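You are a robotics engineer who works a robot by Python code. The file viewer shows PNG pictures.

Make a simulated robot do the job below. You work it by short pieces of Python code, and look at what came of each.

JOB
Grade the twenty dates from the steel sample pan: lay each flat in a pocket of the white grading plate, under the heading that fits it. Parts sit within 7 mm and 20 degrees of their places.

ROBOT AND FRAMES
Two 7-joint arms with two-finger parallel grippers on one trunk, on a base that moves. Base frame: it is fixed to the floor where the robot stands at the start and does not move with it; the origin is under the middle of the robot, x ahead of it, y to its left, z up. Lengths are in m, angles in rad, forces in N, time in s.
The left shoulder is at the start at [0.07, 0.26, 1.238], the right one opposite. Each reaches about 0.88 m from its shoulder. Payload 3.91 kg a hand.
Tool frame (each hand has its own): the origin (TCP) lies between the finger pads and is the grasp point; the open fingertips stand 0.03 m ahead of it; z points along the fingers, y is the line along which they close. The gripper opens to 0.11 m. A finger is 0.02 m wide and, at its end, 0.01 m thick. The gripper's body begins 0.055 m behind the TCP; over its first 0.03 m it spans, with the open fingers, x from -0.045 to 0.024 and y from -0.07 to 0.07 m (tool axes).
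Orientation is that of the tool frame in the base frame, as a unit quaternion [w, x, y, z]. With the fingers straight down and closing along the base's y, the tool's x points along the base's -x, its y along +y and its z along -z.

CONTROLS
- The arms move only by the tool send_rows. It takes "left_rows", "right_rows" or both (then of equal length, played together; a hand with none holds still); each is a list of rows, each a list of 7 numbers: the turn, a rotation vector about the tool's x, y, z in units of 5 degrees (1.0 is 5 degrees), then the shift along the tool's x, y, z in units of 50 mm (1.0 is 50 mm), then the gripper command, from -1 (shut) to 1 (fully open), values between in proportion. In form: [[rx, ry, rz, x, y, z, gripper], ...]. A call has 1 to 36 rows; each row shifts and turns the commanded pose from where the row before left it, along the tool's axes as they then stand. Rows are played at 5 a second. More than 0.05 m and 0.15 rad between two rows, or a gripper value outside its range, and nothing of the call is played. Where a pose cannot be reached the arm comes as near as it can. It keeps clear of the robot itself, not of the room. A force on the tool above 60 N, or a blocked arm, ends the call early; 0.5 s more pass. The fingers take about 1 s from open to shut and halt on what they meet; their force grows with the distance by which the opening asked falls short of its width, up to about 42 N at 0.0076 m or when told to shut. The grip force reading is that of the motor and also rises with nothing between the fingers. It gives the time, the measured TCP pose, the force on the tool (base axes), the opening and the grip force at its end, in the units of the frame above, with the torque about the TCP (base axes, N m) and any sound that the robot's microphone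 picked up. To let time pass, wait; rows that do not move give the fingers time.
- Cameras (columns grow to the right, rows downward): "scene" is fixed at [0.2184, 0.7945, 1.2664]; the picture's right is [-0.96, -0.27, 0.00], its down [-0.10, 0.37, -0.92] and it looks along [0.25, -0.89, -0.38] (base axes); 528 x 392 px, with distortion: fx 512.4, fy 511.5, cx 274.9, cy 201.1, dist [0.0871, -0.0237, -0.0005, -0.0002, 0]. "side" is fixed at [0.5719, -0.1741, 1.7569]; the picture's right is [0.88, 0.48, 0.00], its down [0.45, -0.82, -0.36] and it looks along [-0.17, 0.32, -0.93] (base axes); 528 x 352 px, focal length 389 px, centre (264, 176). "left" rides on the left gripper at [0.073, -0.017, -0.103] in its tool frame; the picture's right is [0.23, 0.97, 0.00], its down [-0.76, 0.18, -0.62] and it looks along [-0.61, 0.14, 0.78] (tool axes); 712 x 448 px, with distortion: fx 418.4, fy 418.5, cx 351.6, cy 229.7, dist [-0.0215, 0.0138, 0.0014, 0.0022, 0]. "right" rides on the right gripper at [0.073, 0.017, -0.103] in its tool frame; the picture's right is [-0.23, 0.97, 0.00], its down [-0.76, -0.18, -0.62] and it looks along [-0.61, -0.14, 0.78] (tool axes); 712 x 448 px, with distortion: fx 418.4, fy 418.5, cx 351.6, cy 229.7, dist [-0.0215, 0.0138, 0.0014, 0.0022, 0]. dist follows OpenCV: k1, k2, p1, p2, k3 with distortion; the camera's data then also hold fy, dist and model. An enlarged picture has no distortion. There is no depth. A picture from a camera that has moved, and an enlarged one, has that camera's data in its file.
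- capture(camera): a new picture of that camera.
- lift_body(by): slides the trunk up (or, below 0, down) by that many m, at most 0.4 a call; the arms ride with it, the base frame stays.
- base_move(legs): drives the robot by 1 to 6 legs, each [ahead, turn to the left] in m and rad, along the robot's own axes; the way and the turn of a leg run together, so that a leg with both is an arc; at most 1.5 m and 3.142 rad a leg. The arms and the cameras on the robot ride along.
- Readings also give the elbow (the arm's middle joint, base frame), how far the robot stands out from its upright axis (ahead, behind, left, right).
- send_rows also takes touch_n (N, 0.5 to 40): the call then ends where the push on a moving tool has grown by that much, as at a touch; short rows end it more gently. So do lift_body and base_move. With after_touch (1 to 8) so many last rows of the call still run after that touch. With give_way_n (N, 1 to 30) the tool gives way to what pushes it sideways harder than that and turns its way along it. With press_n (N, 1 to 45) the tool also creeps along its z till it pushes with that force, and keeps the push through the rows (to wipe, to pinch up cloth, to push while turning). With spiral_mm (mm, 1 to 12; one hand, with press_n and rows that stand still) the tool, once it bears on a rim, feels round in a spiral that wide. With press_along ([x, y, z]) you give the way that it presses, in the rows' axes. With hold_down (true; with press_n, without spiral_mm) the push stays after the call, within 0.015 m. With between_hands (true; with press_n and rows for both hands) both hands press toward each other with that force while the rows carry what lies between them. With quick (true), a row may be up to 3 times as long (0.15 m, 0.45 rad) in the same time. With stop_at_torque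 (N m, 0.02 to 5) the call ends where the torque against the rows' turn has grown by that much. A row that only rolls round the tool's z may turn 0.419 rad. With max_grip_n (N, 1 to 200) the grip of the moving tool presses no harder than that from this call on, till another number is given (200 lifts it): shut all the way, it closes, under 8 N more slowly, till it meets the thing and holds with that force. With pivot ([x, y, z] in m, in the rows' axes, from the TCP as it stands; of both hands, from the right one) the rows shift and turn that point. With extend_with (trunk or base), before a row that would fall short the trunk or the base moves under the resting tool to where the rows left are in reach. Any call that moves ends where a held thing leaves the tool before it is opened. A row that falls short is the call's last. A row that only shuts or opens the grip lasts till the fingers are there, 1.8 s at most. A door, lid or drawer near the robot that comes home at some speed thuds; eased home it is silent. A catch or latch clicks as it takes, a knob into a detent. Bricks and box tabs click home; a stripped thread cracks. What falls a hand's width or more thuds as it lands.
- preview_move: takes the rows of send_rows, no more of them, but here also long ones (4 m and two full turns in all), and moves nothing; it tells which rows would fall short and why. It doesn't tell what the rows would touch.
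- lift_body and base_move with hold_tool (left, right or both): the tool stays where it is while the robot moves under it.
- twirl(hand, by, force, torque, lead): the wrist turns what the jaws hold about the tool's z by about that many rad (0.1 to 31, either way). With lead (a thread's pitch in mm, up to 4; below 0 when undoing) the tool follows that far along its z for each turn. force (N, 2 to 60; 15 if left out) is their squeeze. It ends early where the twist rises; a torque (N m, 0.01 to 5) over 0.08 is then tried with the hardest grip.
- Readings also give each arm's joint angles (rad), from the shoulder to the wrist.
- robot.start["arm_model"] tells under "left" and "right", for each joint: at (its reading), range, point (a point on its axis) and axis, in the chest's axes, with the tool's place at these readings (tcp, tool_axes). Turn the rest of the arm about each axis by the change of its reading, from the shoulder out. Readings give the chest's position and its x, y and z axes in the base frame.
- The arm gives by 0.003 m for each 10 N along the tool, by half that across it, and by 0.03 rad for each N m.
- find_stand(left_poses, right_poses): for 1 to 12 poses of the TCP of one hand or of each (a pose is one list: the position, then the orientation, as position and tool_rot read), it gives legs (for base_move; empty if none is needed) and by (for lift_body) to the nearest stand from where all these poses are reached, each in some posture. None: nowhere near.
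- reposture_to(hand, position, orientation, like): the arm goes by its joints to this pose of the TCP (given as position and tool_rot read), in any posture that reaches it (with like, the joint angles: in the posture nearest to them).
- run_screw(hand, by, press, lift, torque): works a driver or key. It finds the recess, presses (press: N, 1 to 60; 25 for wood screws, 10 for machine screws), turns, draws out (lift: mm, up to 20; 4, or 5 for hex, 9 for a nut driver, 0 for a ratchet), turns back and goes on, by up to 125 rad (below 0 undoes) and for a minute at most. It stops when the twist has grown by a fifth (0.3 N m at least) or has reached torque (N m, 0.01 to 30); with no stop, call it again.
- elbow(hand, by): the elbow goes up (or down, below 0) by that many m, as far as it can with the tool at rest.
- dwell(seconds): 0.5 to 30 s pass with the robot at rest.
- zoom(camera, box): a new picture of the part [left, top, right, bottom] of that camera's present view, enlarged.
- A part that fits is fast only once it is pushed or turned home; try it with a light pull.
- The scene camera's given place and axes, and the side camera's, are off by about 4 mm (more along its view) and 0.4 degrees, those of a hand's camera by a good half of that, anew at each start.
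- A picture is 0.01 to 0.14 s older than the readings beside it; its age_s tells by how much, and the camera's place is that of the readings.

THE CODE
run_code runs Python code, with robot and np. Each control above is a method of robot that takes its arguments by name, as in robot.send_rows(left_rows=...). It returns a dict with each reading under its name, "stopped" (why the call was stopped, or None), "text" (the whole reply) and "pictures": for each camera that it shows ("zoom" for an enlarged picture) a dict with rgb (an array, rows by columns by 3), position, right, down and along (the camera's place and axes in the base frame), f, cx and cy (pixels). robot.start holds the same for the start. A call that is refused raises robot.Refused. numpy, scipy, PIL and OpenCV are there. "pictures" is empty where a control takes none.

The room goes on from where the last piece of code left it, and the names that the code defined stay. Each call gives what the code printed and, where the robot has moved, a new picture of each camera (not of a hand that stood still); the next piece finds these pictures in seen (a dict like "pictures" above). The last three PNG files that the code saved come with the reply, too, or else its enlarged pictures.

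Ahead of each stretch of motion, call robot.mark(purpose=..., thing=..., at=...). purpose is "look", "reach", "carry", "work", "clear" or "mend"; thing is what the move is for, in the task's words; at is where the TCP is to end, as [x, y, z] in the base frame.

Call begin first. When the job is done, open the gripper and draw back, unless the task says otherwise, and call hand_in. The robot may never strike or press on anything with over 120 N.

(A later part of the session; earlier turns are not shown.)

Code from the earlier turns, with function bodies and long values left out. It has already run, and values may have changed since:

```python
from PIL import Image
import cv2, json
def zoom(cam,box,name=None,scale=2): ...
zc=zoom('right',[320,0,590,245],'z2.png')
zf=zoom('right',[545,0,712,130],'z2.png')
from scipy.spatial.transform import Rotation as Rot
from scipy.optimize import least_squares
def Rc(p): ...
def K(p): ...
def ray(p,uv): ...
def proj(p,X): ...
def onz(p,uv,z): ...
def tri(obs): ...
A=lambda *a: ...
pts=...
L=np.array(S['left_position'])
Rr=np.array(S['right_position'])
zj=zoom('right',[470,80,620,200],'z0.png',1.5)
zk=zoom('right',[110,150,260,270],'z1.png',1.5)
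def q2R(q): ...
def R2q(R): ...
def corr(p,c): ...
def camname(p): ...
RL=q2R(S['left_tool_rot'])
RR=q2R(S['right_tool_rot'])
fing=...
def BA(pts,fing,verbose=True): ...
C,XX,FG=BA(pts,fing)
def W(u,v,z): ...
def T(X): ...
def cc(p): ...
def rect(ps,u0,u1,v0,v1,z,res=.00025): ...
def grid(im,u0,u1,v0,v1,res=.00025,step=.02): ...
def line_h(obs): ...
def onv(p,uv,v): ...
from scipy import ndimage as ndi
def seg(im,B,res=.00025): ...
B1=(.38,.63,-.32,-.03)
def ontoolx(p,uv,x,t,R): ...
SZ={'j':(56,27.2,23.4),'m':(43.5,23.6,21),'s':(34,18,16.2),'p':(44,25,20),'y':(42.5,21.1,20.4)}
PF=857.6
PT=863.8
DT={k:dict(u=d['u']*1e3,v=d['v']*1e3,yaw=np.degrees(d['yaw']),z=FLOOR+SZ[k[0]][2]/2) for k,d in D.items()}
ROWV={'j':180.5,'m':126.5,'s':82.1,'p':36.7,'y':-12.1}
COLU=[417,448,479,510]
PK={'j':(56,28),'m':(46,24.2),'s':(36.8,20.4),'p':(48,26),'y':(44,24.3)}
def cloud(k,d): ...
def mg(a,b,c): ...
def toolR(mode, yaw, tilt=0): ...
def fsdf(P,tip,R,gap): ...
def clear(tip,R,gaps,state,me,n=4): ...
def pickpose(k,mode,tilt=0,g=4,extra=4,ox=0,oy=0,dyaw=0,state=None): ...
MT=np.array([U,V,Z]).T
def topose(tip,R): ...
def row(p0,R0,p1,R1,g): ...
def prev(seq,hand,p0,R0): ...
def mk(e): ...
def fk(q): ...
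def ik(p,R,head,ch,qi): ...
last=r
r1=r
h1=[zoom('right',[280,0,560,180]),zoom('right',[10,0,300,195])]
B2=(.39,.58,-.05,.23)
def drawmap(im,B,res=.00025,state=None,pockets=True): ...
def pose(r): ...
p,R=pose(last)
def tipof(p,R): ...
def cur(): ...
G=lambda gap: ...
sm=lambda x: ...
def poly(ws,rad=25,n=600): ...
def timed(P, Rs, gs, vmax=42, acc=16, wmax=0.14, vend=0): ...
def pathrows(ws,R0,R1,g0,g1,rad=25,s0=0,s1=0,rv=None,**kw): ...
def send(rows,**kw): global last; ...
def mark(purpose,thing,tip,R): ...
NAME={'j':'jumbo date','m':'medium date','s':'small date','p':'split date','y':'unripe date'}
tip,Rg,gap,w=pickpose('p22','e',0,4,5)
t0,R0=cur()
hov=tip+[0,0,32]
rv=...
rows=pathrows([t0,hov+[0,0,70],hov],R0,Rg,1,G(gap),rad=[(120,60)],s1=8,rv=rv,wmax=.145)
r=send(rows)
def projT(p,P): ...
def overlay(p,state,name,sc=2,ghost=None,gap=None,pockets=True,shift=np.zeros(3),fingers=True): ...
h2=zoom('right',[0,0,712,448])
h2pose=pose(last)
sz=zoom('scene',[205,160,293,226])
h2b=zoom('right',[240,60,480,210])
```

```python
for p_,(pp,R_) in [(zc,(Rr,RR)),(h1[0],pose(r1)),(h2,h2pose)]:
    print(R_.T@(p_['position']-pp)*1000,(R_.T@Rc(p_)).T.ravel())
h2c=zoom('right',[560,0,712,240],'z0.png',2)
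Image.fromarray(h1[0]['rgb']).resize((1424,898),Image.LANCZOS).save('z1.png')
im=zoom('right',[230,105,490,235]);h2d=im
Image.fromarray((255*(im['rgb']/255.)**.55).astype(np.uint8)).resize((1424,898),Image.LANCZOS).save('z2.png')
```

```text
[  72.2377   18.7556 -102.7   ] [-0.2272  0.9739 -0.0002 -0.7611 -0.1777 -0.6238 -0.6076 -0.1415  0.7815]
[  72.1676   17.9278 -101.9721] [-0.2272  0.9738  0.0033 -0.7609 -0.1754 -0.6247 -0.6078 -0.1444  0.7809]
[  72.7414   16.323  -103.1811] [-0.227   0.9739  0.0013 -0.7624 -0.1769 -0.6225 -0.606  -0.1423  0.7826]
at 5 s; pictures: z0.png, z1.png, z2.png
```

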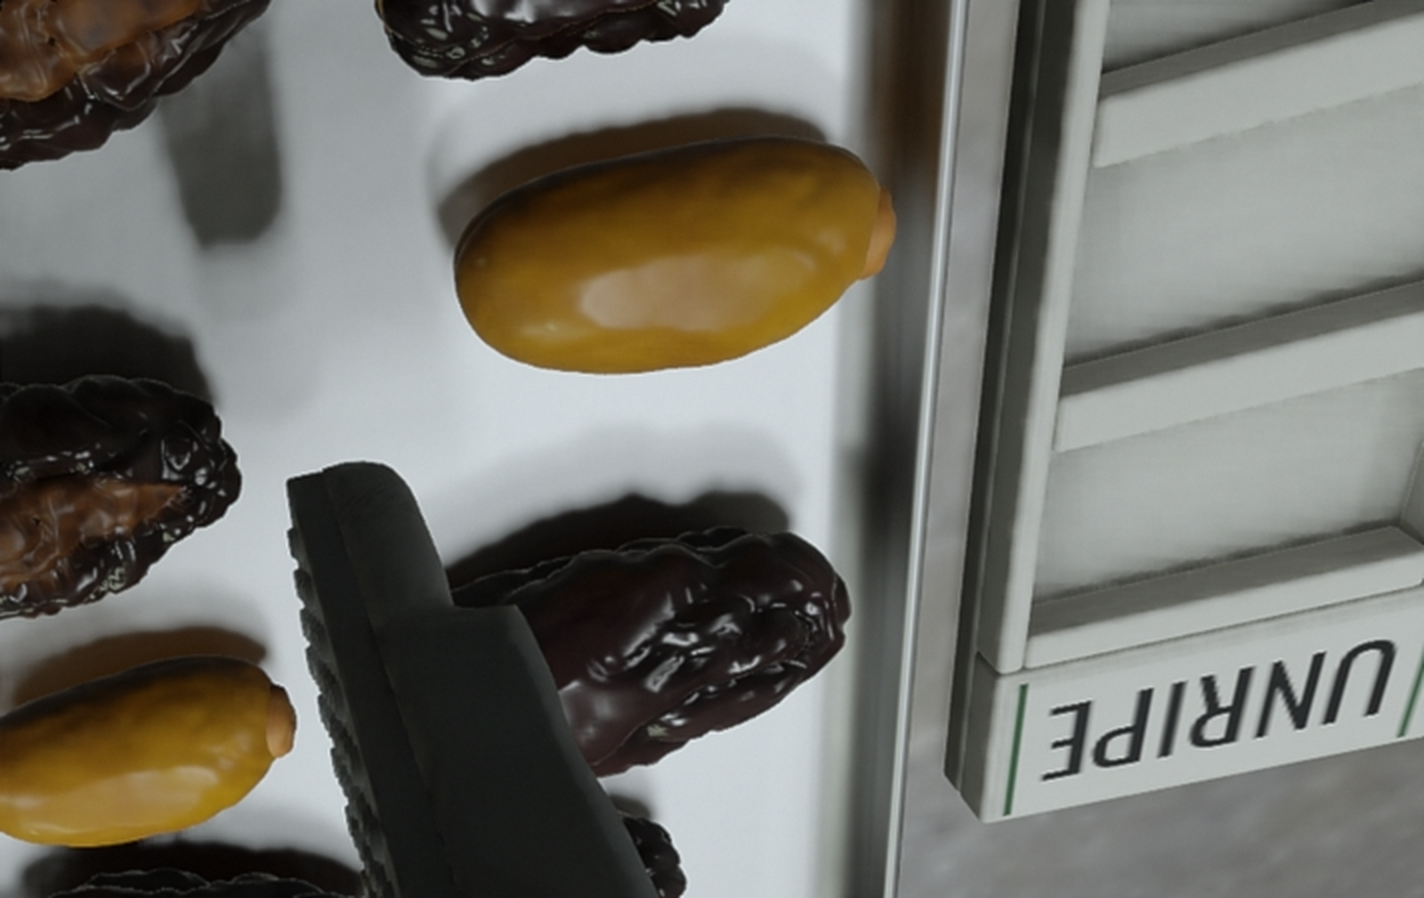

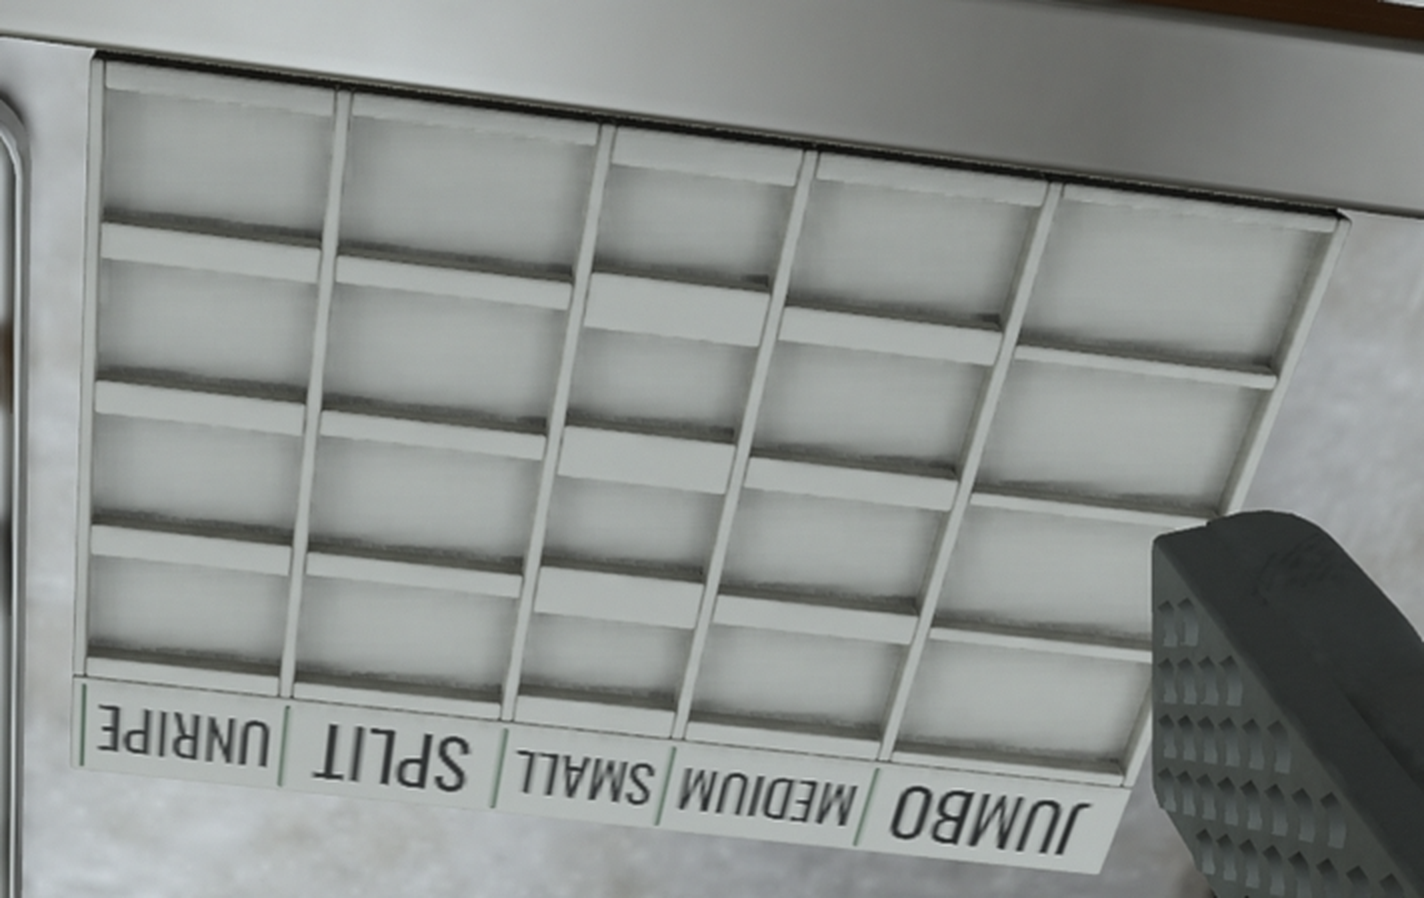

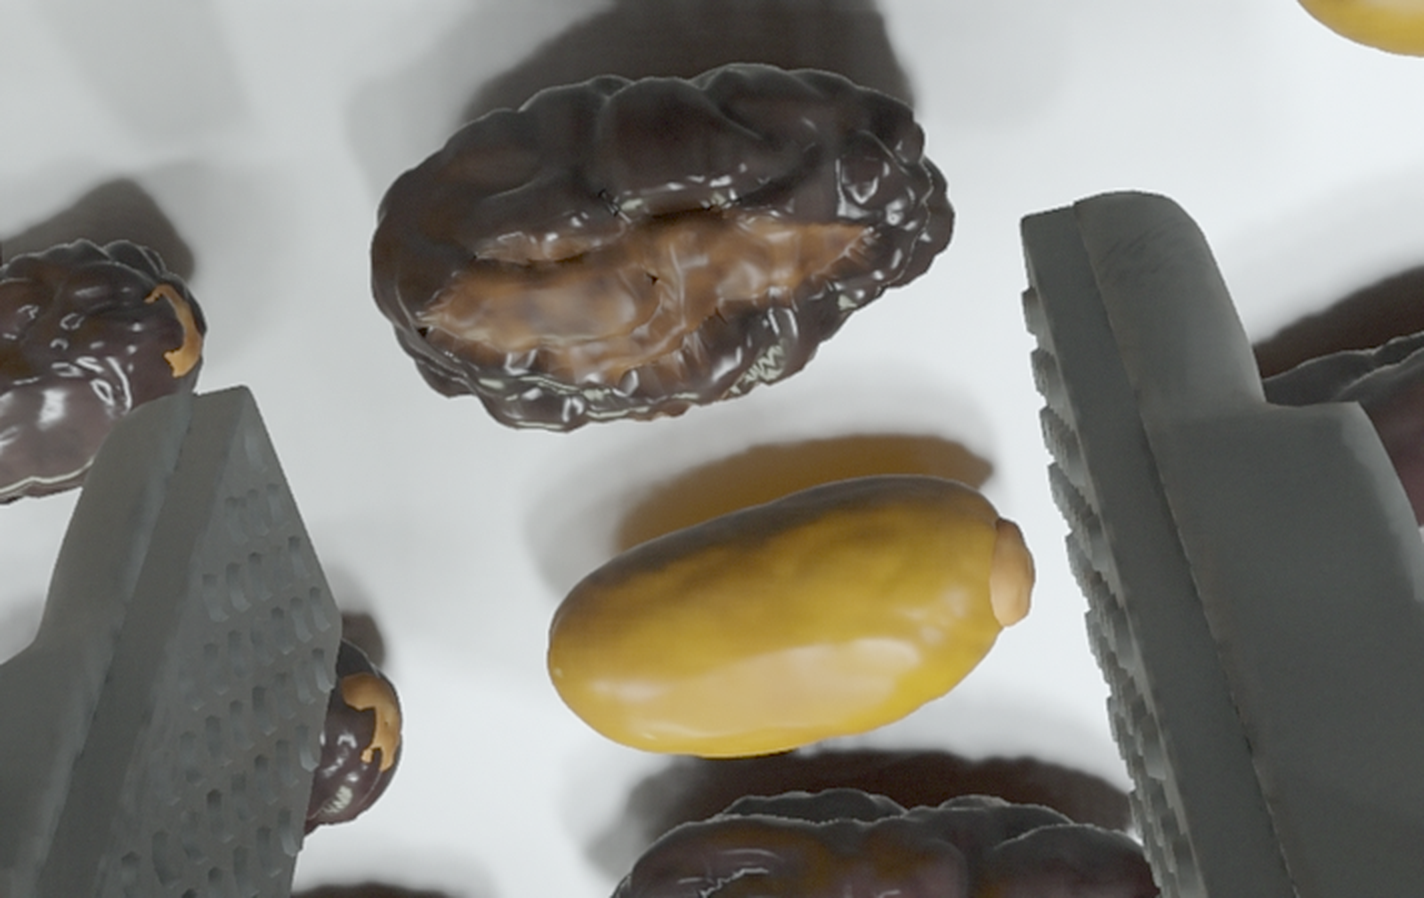

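```python
HEp=A(.0727,.0172,-.1028); HER=Rot.from_matrix([R_.T@Rc(p_) for p_,(pp,R_) in [(zc,(Rr,RR)),(h1[0],pose(r1)),(h2,h2pose)]]).mean().as_matrix()
def fuse(p_,pr):
    R2=Rc(p_)@HER.T; R=Rot.from_matrix([pr[1],R2]).mean().as_matrix(); return (pr[0]+p_['position']-R@HEp)/2,R
rests=[fuse(zc,(Rr,RR)),fuse(h1[0],pose(r1)),fuse(h2,h2pose),(L,RL)]
for ps,i in [([zc,zf,zj,zk],0),(h1,1),([h2,h2b,h2c,h2d],2)]:
    for p_ in ps: p_['rest']=i
pts2={k:list(v) for k,v in pts.items()}
for k,uv in {'g5i':(83,684),'g5o':(82,765),'g4i':(288,706),'g4o':(282,786),'g3i':(506,729),'g3o':(495,808),'g2i':(674,747),'g2o':(658,825),'g1i':(878,769),'g1o':(858,845)}.items(): pts2[k].append((h1[0],A(*uv)/2))
pts2['g5i'].append((h2c,A(1024,686)/2));pts2['g5o'].append((h2c,A(1008,814)/2))
for k,uv in {'y12':(1043,142),'y23':(753,405),'y31':(374,164),'y43':(312,502),'s42':(233,383)}.items(): pts2[k].append((h2,A(*uv)/2))
fing2=[(p_,uv,3 if t is L else 0,sx,sy,g) for p_,uv,t,R_,sx,sy,g in fing]+[(h2d,A(247,384)/2,2,1,-1,.049),(h2d,A(345,625)/2,2,-1,-1,.049),(h2d,A(1020,215)/2,2,1,1,.049),(sz,A(579,481)/2,2,1,-1,.049)]
def camfrom(p_,tp,tR,c):
    q=dict(p_); q['position']=tp+tR@HEp; q['right'],q['down'],q['along']=(tR@HER).T; return corr(q,c)
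def BA2():
    names=list(pts2); X0=np.array([XX[k] for k in names]); cams=['scene','side','right']; nr=len(rests)
    def res(v):
        C={c:v[6*i:6*i+6] for i,c in enumerate(cams)}; tz,hw,dg=v[18:21]; dr=v[21:21+6*nr].reshape(-1,6); X=v[21+6*nr:].reshape(-1,3); r=[]
        TP=[(t+d[:3],R_@Rot.from_rotvec(d[3:]).as_matrix()) for (t,R_),d in zip(rests,dr)]; cache={}
        def cp(p):
            if id(p) not in cache: cache[id(p)]=camfrom(p,*TP[p['rest']],C['right']) if 'rest' in p else corr(p,C[camname(p)])
            return cache[id(p)]
        for c in cams: r+=list(C[c]/((0.55 if c=='right' else 1)*A(.004,.004,.006,.007,.007,.007)))
        r+=[(tz-.03)/.001,(hw-.01)/.0005,(dg-.0007)/.0005]+list((dr/A(.0006,.0006,.0006,.0013,.0013,.0013)).ravel())
        for k,x in zip(names,X):
            for p,uv in pts2[k]: r+=list((proj(cp(p),x)[0]-uv)/p['f']*np.linalg.norm(x-p['position'])/(.0002 if k[0]=='g' else .0005))
        for p,uv,i,sx,sy,g in fing2:
            x=TP[i][0]+TP[i][1]@A(sx*hw,sy*(g/2+dg),tz); r+=list((proj(cp(p),x)[0]-uv)/p['f']*np.linalg.norm(x-p['position'])/(.0002 if 'rest' in p else .0005))
        return np.array(r)
    s=least_squares(res,np.r_[np.zeros(18),.03,.01,0,np.zeros(6*nr),X0.ravel()],x_scale=.001); v=s.x
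    print(v[:18].reshape(3,6),v[18:21],v[21:21+6*nr].reshape(-1,6),'rms',np.sqrt(np.mean(s.fun**2)),'max',np.abs(s.fun).max(),sep='\n')
    return {c:v[6*i:6*i+6] for i,c in enumerate(cams)},dict(zip(names,v[21+6*nr:].reshape(-1,3)))
C2,XX2=BA2()
for k in XX2: print(k,T(XX2[k])*1000,(T(XX2[k])-T(XX[k]))*1000)
```

```text
[[ 0.0023  0.0029 -0.0037 -0.0108  0.0048  0.0003]
 [ 0.0011  0.0012 -0.0004  0.0036  0.0005  0.0017]
 [ 0.0006 -0.0014 -0.0012  0.0004 -0.0013  0.0026]]
[0.0296 0.01   0.0009]
[[-0.0001 -0.0006  0.0005  0.0001  0.0007 -0.0006]
 [ 0.0005  0.0001 -0.001   0.0003 -0.      0.0011]
 [-0.0001  0.0007  0.0007 -0.0004 -0.0009 -0.0003]
 [-0.0002 -0.0001 -0.0002  0.0003  0.      0.    ]]
rms
0.7005441783754339
max
3.5125631369463655
g5o [548.0794 -34.1316 863.861 ] [-0.9169 -0.0662 -0.6767]
g5i [527.3939 -34.3866 863.9389] [-0.8785 -0.1369 -0.5264]
g4o [548.0157  12.2404 864.0022] [-0.8915  0.0876 -0.6118]
g4i [527.3881  12.0477 863.9498] [-0.8973 -0.0101 -0.5133]
g3o [547.9993  62.665  863.8794] [-0.9044  0.1036 -0.6   ]
g3i [527.3403  62.529  863.9624] [-0.9358 -0.0502 -0.4942]
g2o [547.9439 102.1016 864.0605] [-0.9978  0.1902 -0.4774]
g2i [527.3784 101.755  863.9255] [-0.9792  0.0717 -0.4704]
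g1o [547.893  150.5914 863.9805] [-1.1345  0.4547 -0.3823]
g1i [527.2741 150.1585 863.9279] [-0.9671  0.1631 -0.3372]
stain [471.7071 223.0676 852.6484] [-1.0709  0.2112 -0.1291]
y12 [462.4922 -75.187  865.4077] [-0.7789  0.0621 -0.3192]
y23 [ 507.3785 -142.3604  865.1945] [-0.8086 -0.0033 -0.5662]
y31 [ 433.1146 -200.0487  865.4733] [-0.899  -0.0152 -0.5964]
y43 [ 506.9845 -259.7403  865.7805] [-0.794  -0.1092 -0.8562]
s11 [433.2351 -83.2536 863.8411] [-0.8566 -0.0061 -0.3667]
s42 [ 470.4116 -259.2977  863.5744] [-0.6465  0.066  -0.9557]
tcorner [ 394.6384 -306.9226  875.0613] [-0.7128 -0.2226 -0.4148]
at 5 s; pictures: none, as the robot has not moved
```

```python
OFF=A(-.85,0,-.55)
def topose(tip,R): return MT@(tip+OFF-R@A(0,0,30))/1000, MT@R
def tipof(p,R): Rt=MT.T@R; return MT.T@p*1000+Rt@A(0,0,30)-OFF,Rt
def cur():
    pic=last['pictures'].get('right') or robot.capture(camera='right')['pictures']['right']
    return tipof(*fuse(pic,pose(last)))
def hz(box):
    p=zoom('right',box); p['tool']=fuse(p,pose(last)); return p
def cc(p):
    if 'tool' in p:
        q=camfrom(p,*p['tool'],C2['right']); q['position']=q['position']-MT@OFF/1000; return q
    return corr(p,C[camname(p)])
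print(cur()[0],hov,list(last['pictures']))
overlay(hz([190,20,530,234]),DT,'z0.png',ghost=(cur()[0]+tip-hov,Rg))
```

```text
[ 471.4554 -144.2936  893.7143] [ 471.3351 -144.5053  893.2   ] []
at 5 s; pictures: z0.png
```

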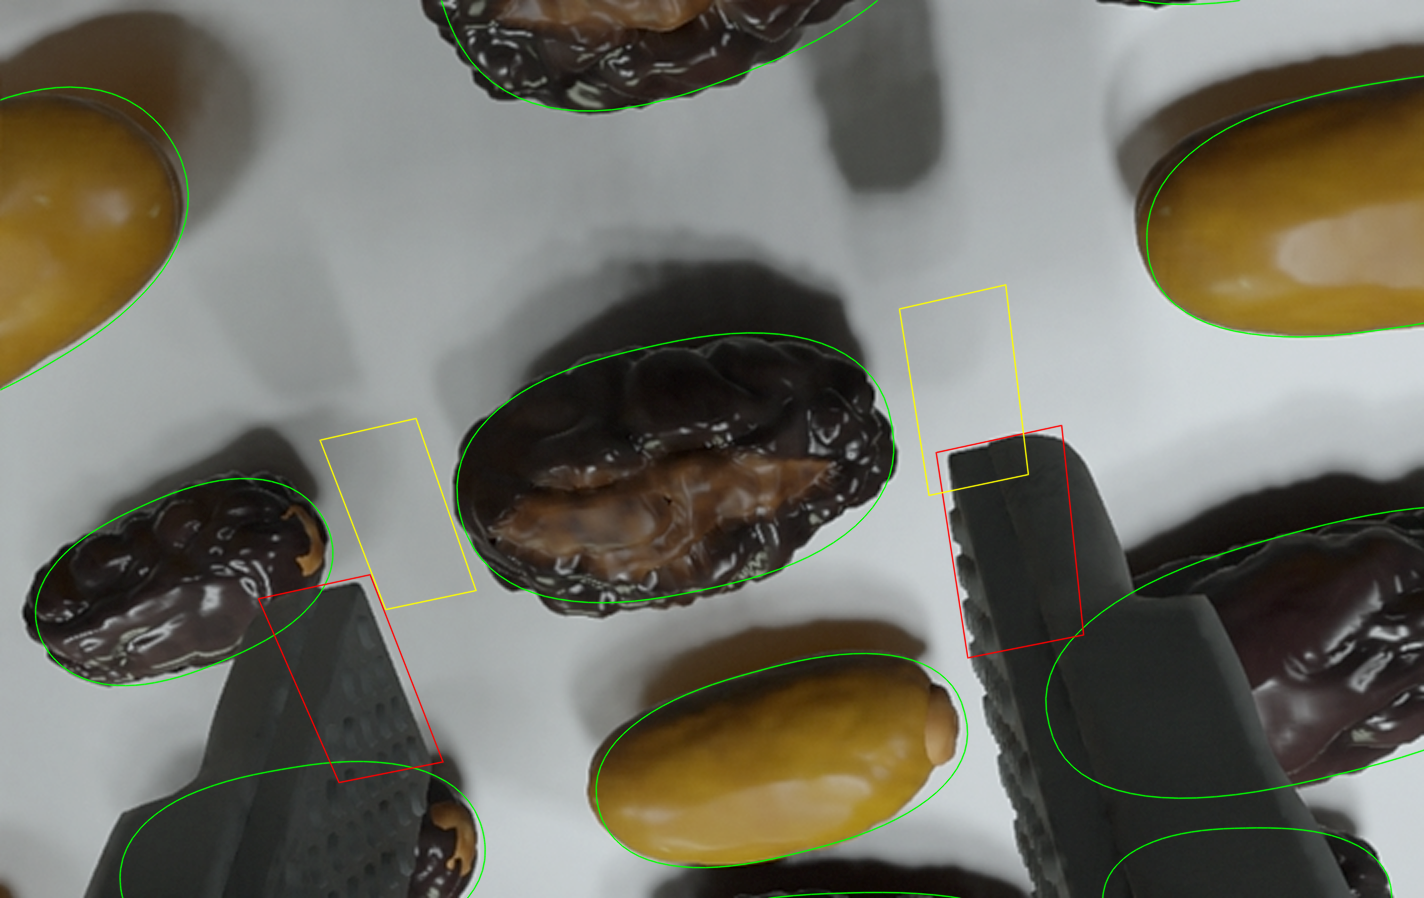

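```python
def descend(t0,R0,t1,R1,g,touch=4,**kw):
    n=max(2,int(np.ceil(np.linalg.norm(t1-t0)/5))); rv=Rot.from_matrix(R0.T@R1).as_rotvec()
    Ps=[topose(t0+(t1-t0)*f,R0@Rot.from_rotvec(rv*f).as_matrix()) for f in np.linspace(0,1,n+1)]
    # lateral correction is made in the first half
    ax=R1[:,2]; d=t1-t0; lat=d-ax*(d@ax)
    Ps=[topose(t0+ax*(d@ax)*f+lat*(min(1,f*2.5) if kw.get('early',True) else f),R0@Rot.from_rotvec(rv*min(1,f*2.5)).as_matrix()) for f in np.linspace(0,1,n+1)]
    return send([row(*a,*b,g) for a,b in zip(Ps[:-1],Ps[1:])],touch_n=touch)
def grip(f=8): return send([[0,0,0,0,0,0,-1]],max_grip_n=f)
mark('reach',NAME['p'],tip,Rg)
r=descend(cur()[0]+[0,.5,0],Rg,tip,Rg,G(gap))
if not r['stopped']: r=grip(8)
overlay(hz([190,60,530,274]),DT,'z0.png')
overlay(zoom('scene',[205,180,293,246]),DT,'z1.png')
```

```text
7 rows t=6.9 tip [ 472.  -144.3  861.1] gap 48.8 grip 0.0 F [-1.1, 0.8, -1.2] stopped: None ["right joints allow a turn about the tool's z of: [5.934, 0.0]"]
1 rows t=7.9 tip [ 472.2 -144.3  861. ] gap 41.9 grip 5.2 F [1.1, -1.0, 0.6] stopped: None ["right joints allow a turn about the tool's z of: [5.934, 0.0]"]
at 8 s; pictures: scene, right, side, z0.png, z1.png
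```

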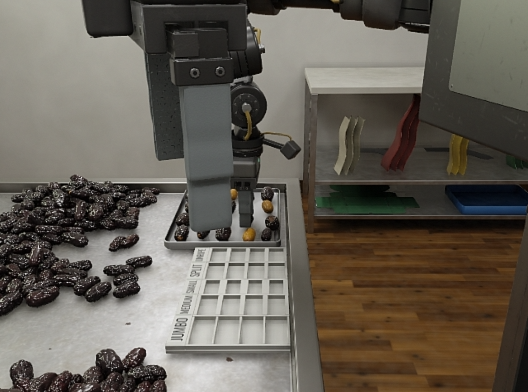

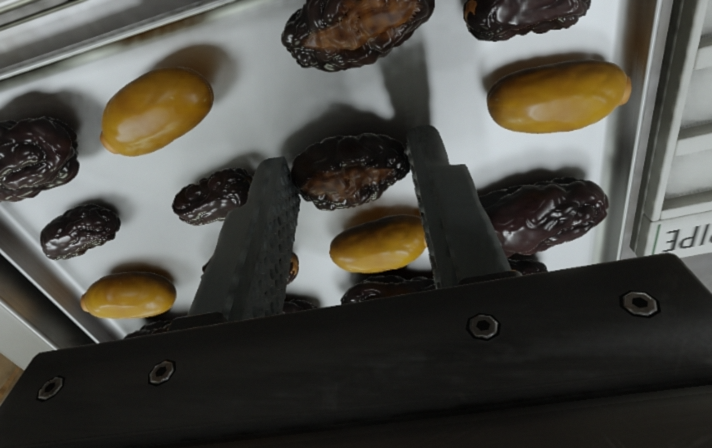

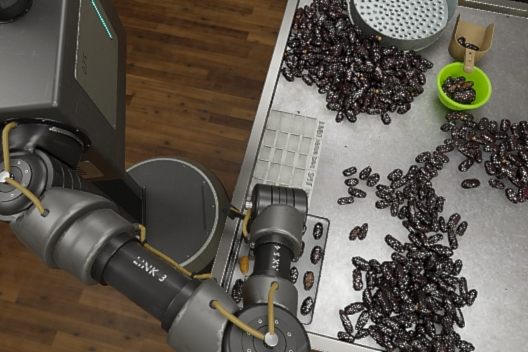

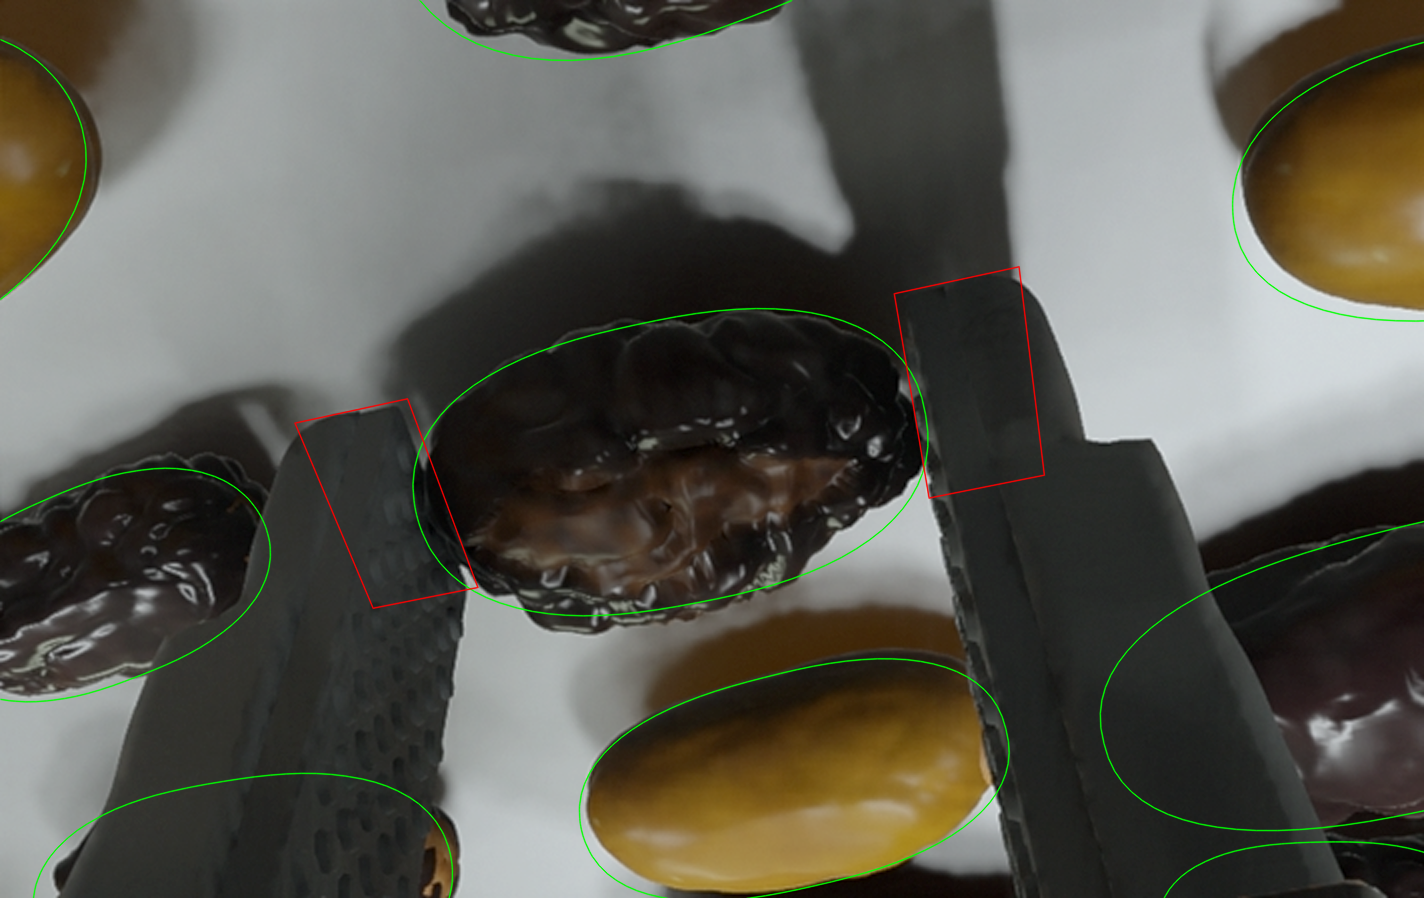

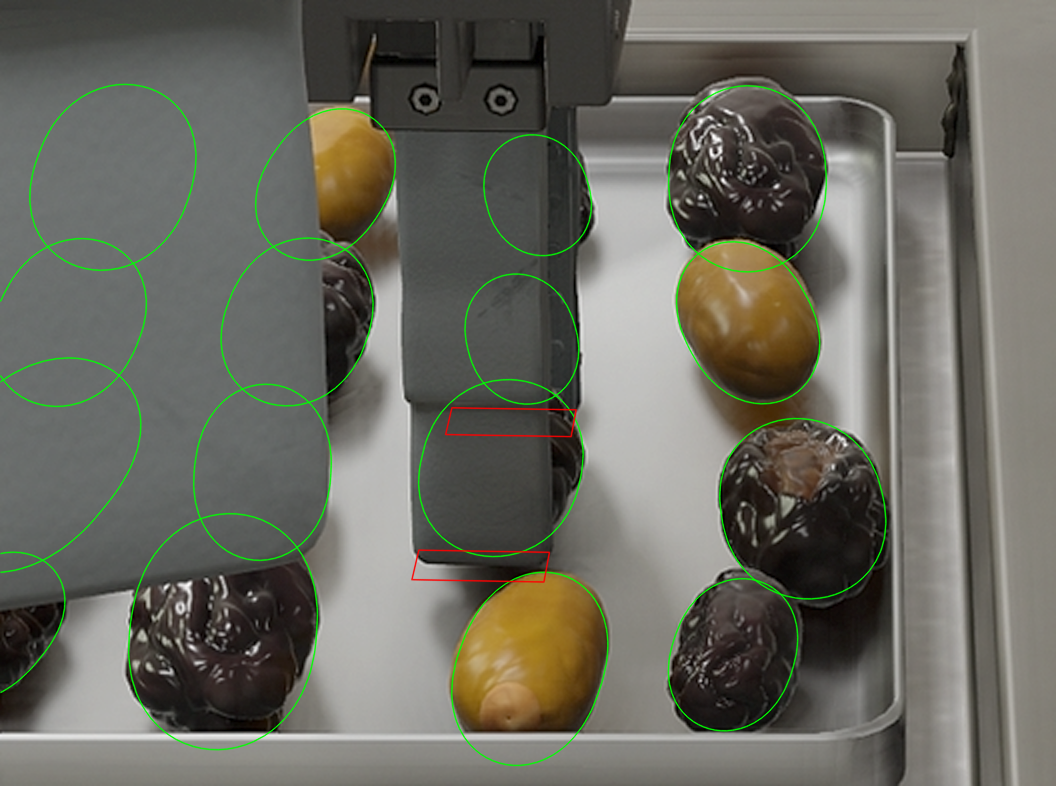

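```python
ST={k:dict(d) for k,d in DT.items()}
CM=(tip.copy(),Rg.copy())
def belief(w=.45):
    t,R=cur(); return CM[0]*(1-w)+t*w, CM[1]@Rot.from_rotvec(w*Rot.from_matrix(CM[1].T@R).as_rotvec()).as_matrix()
def placepose(k,col,mode,base=0,tilt=0,g=4,ox=0,drop=1.2,du=0,dv=0):
    R=toolR(mode,base,tilt); return A(COLU[col]+du,ROWV[k[0]]+dv,PF+SZ[k[0]][2]/2+drop)+R@A(ox,0,g),R
def fly(t1,R1,back,g0,g1,zt=925,s0=18,rv=None,dry=False):
    global CM
    t0,R0=belief(); hov=t1-R1[:,2]*back
    a=t0+R0[:,2]*(zt-t0[2])/R0[2,2]; b=t1+R1[:,2]*(zt-t1[2])/R1[2,2]
    rows=pathrows([t0,a,b,hov],R0,R1,g0,g1,rad=[(np.linalg.norm(a-t0)-22,70),(70,min(zt-888,np.linalg.norm(b-hov)))],s0=s0,s1=8,rv=rv)
    pv=robot.preview_move(right_rows=rows)['text']
    if dry or 'every row' not in pv: print(len(rows),pv); return None
    r=send(rows); CM=(hov,R1); print('aim',np.round(hov,1),'rot err',np.round(np.degrees(Rot.from_matrix(R1.T@cur()[1]).as_rotvec()),2),r['right_joint angles']); return r
def held(k,g=4,ox=0):
    t,R=cur(); c=t-R@A(ox,0,g); return {k:dict(u=c[0],v=c[1],z=c[2],yaw=0)}
k='p22'; del ST[k]
pt,pR=placepose(k,0,'e',0,du=.5)
mark('carry',NAME[k[0]],pt,pR)
r=fly(pt,pR,14,-1,-1)
overlay(hz([150,20,570,284]),{**ST,**held(k)},'z0.png')
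overlay(zoom('scene',[225,225,313,291]),held(k),'z1.png')
```

```text
9 rows t=10.2 tip [417.5  37.1 876.2] gap 41.3 grip 6.1 F [-0.5, 0.0, 0.1] stopped: None ["right joints allow a turn about the tool's z of: [5.411, -0.524]"]
aim [417.5  36.7 878.8] rot err [ 0.06 -0.08  0.3 ] [1.681, 0.23, -1.993, 2.1, -1.175, -0.103, -2.529]
at 10 s; pictures: scene, right, side, z0.png, z1.png
```

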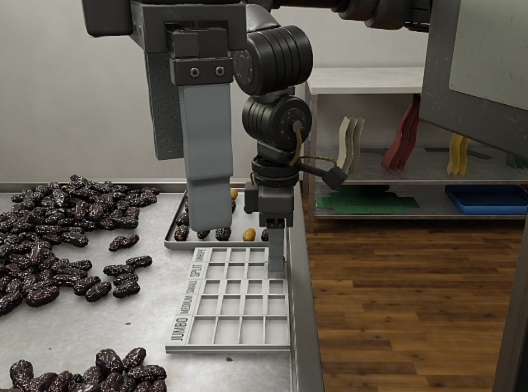

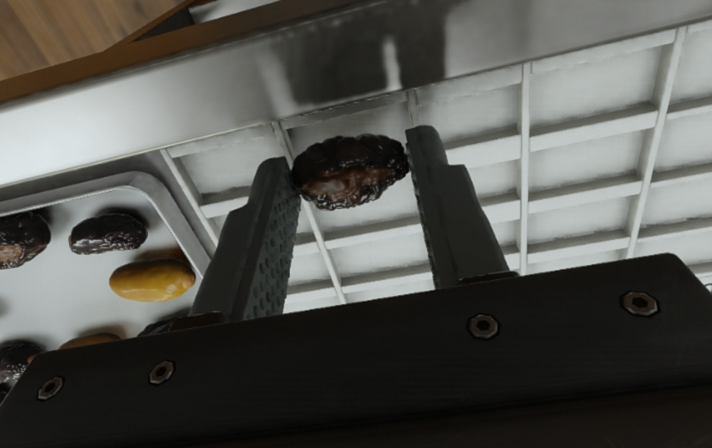

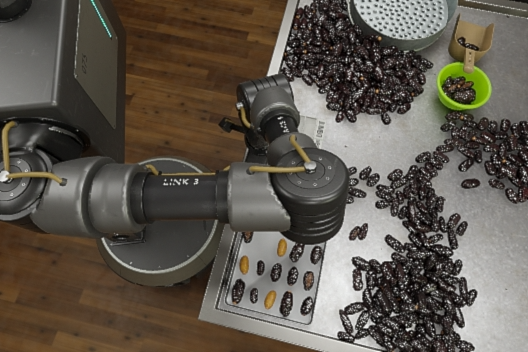

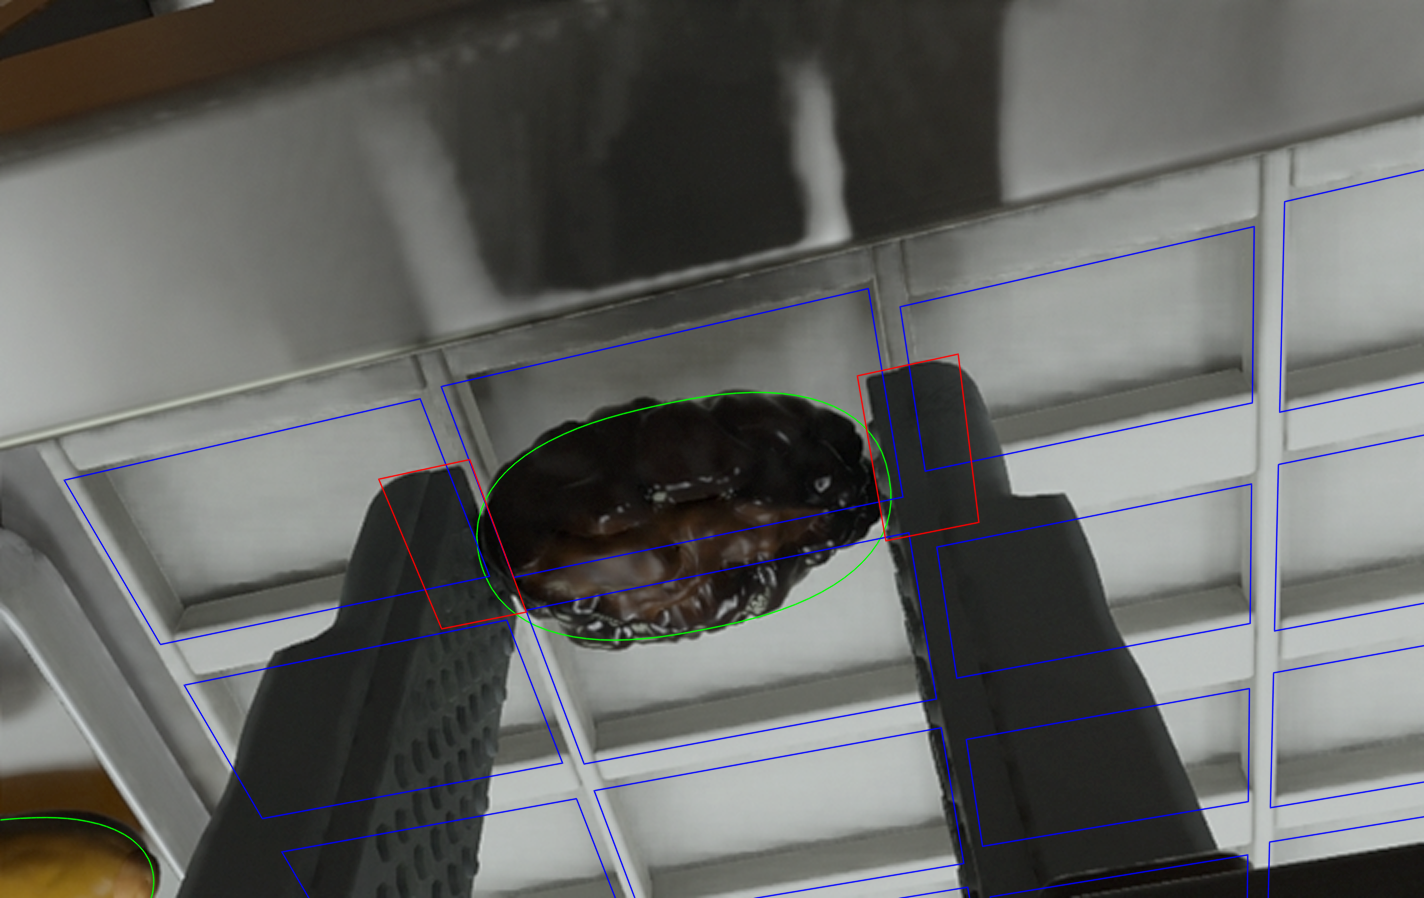

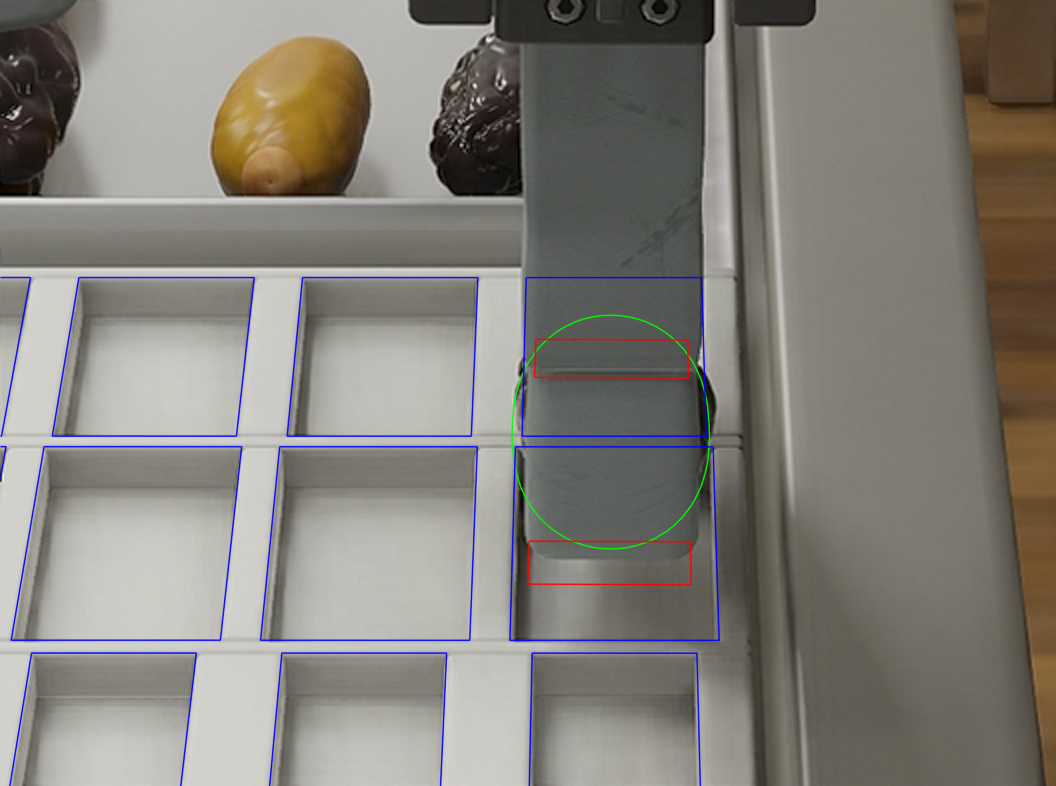

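```python
EP=[];EN=[]
for r_ in ROWV:
    for cu in COLU:
        l,w_=PK[r_]
        for s_ in (-1,1):
            for a in np.arange(-l/2+3,l/2-2,3.): EP.append([cu+s_*w_/2,ROWV[r_]+a,PT]);EN.append([s_,0,0])
            for a in np.arange(-w_/2+3,w_/2-2,2.): EP.append([cu+a,ROWV[r_]+s_*l/2,PT]);EN.append([0,s_,0])
EP=np.array(EP);EN=np.array(EN,float)
def search(score,prior=None):
    best=np.zeros(3)
    for stp,n in ((.8,4),(.3,3),(.12,3)):
        g=mg(*[np.arange(-n,n+1)*stp]*3)+best; sc=np.array([score(d) for d in g]); best=g[sc.argmax()]
    return best,sc.max()
def locplate(p=None):
    p=p or hz([0,0,712,448]); I=ndi.gaussian_filter(p['rgb'].astype(float).mean(2),.6); q=cc(p); Rq=Rc(q)
    def pr(P):
        c=(P@MT.T/1000-q['position'])@Rq; return c[:,:2]/c[:,2:]*q['f']+[q['cx'],q['cy']],c[:,2]
    uv,zz=pr(EP); ok=(zz>.05)&(uv[:,0]>12)&(uv[:,0]<700)&(uv[:,1]>12)&(uv[:,1]<330)
    f=p['rgb'].astype(float); bad=ndi.binary_dilation(ndi.binary_opening((I<.42*np.percentile(I,90))|(f[...,0]-f[...,2]>30),iterations=2),iterations=9)
    ok[ok]&=~bad[uv[ok,1].astype(int),uv[ok,0].astype(int)]
    P,N=EP[ok],EN[ok]; sa=lambda X:ndi.map_coordinates(I,(pr(X)[0]-.5).T[::-1],order=1,mode='nearest')
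    d,s=search(lambda d:np.mean(np.tanh((sa(P+d+N*.55)-sa(P+d-N*.55))/30)))
    t=cur()[0]-d; print('plate: n',ok.sum(),'score %.2f'%s,'tip by sight',np.round(t,1),'reading',np.round(cur()[0],1),'cmd',np.round(CM[0],1)); return t
tv=locplate()
```

```text
plate: n 290 score 0.63 tip by sight [417.9  36.1 877.9] reading [417.5  37.1 876.2] cmd [417.5  36.7 878.8]
at 10 s; pictures: 077_zoom.png
```

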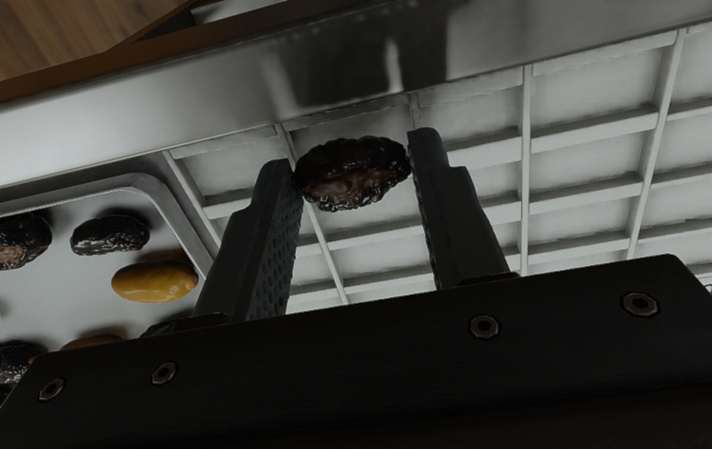

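```python
def release(gap_): return send([[0,0,0,0,0,0,G(gap_)]])
def put(k,col,t0,pt,pR,gap_,touch=3):
    global CM
    mark('carry',NAME[k[0]],pt,pR)
    r=descend(t0,CM[1],pt,pR,-1,touch); CM=(pt,pR)
    if r['stopped']:
        CM=cur()
        if CM[0][2]-pt[2]>2.5: return r
    mark('clear',NAME[k[0]],pt,pR); r=release(gap_)
    ST[k]=dict(u=COLU[col],v=ROWV[k[0]],yaw=0,z=PF+SZ[k[0]][2]/2); return r
pt,pR=placepose(k,0,'e',0,du=.3,drop=1.4)
r=put(k,0,tv,pt,pR,48.5)
overlay(hz([150,20,570,284]),ST,'z0.png')
overlay(zoom('scene',[225,225,313,291]),ST,'z1.png')
```

```text
3 rows t=11.2 tip [417.4  36.6 863.8] gap 41.3 grip 6.5 F [-0.7, 0.2, -0.3] stopped: None ["right joints allow a turn about the tool's z of: [5.585, -0.524]"]
1 rows t=11.8 tip [417.3  36.9 863.6] gap 48.5 grip 0.0 F [-0.2, -0.1, 0.6] stopped: None ["right joints allow a turn about the tool's z of: [5.585, -0.524]"]
at 12 s; pictures: scene, right, side, z0.png, z1.png
```

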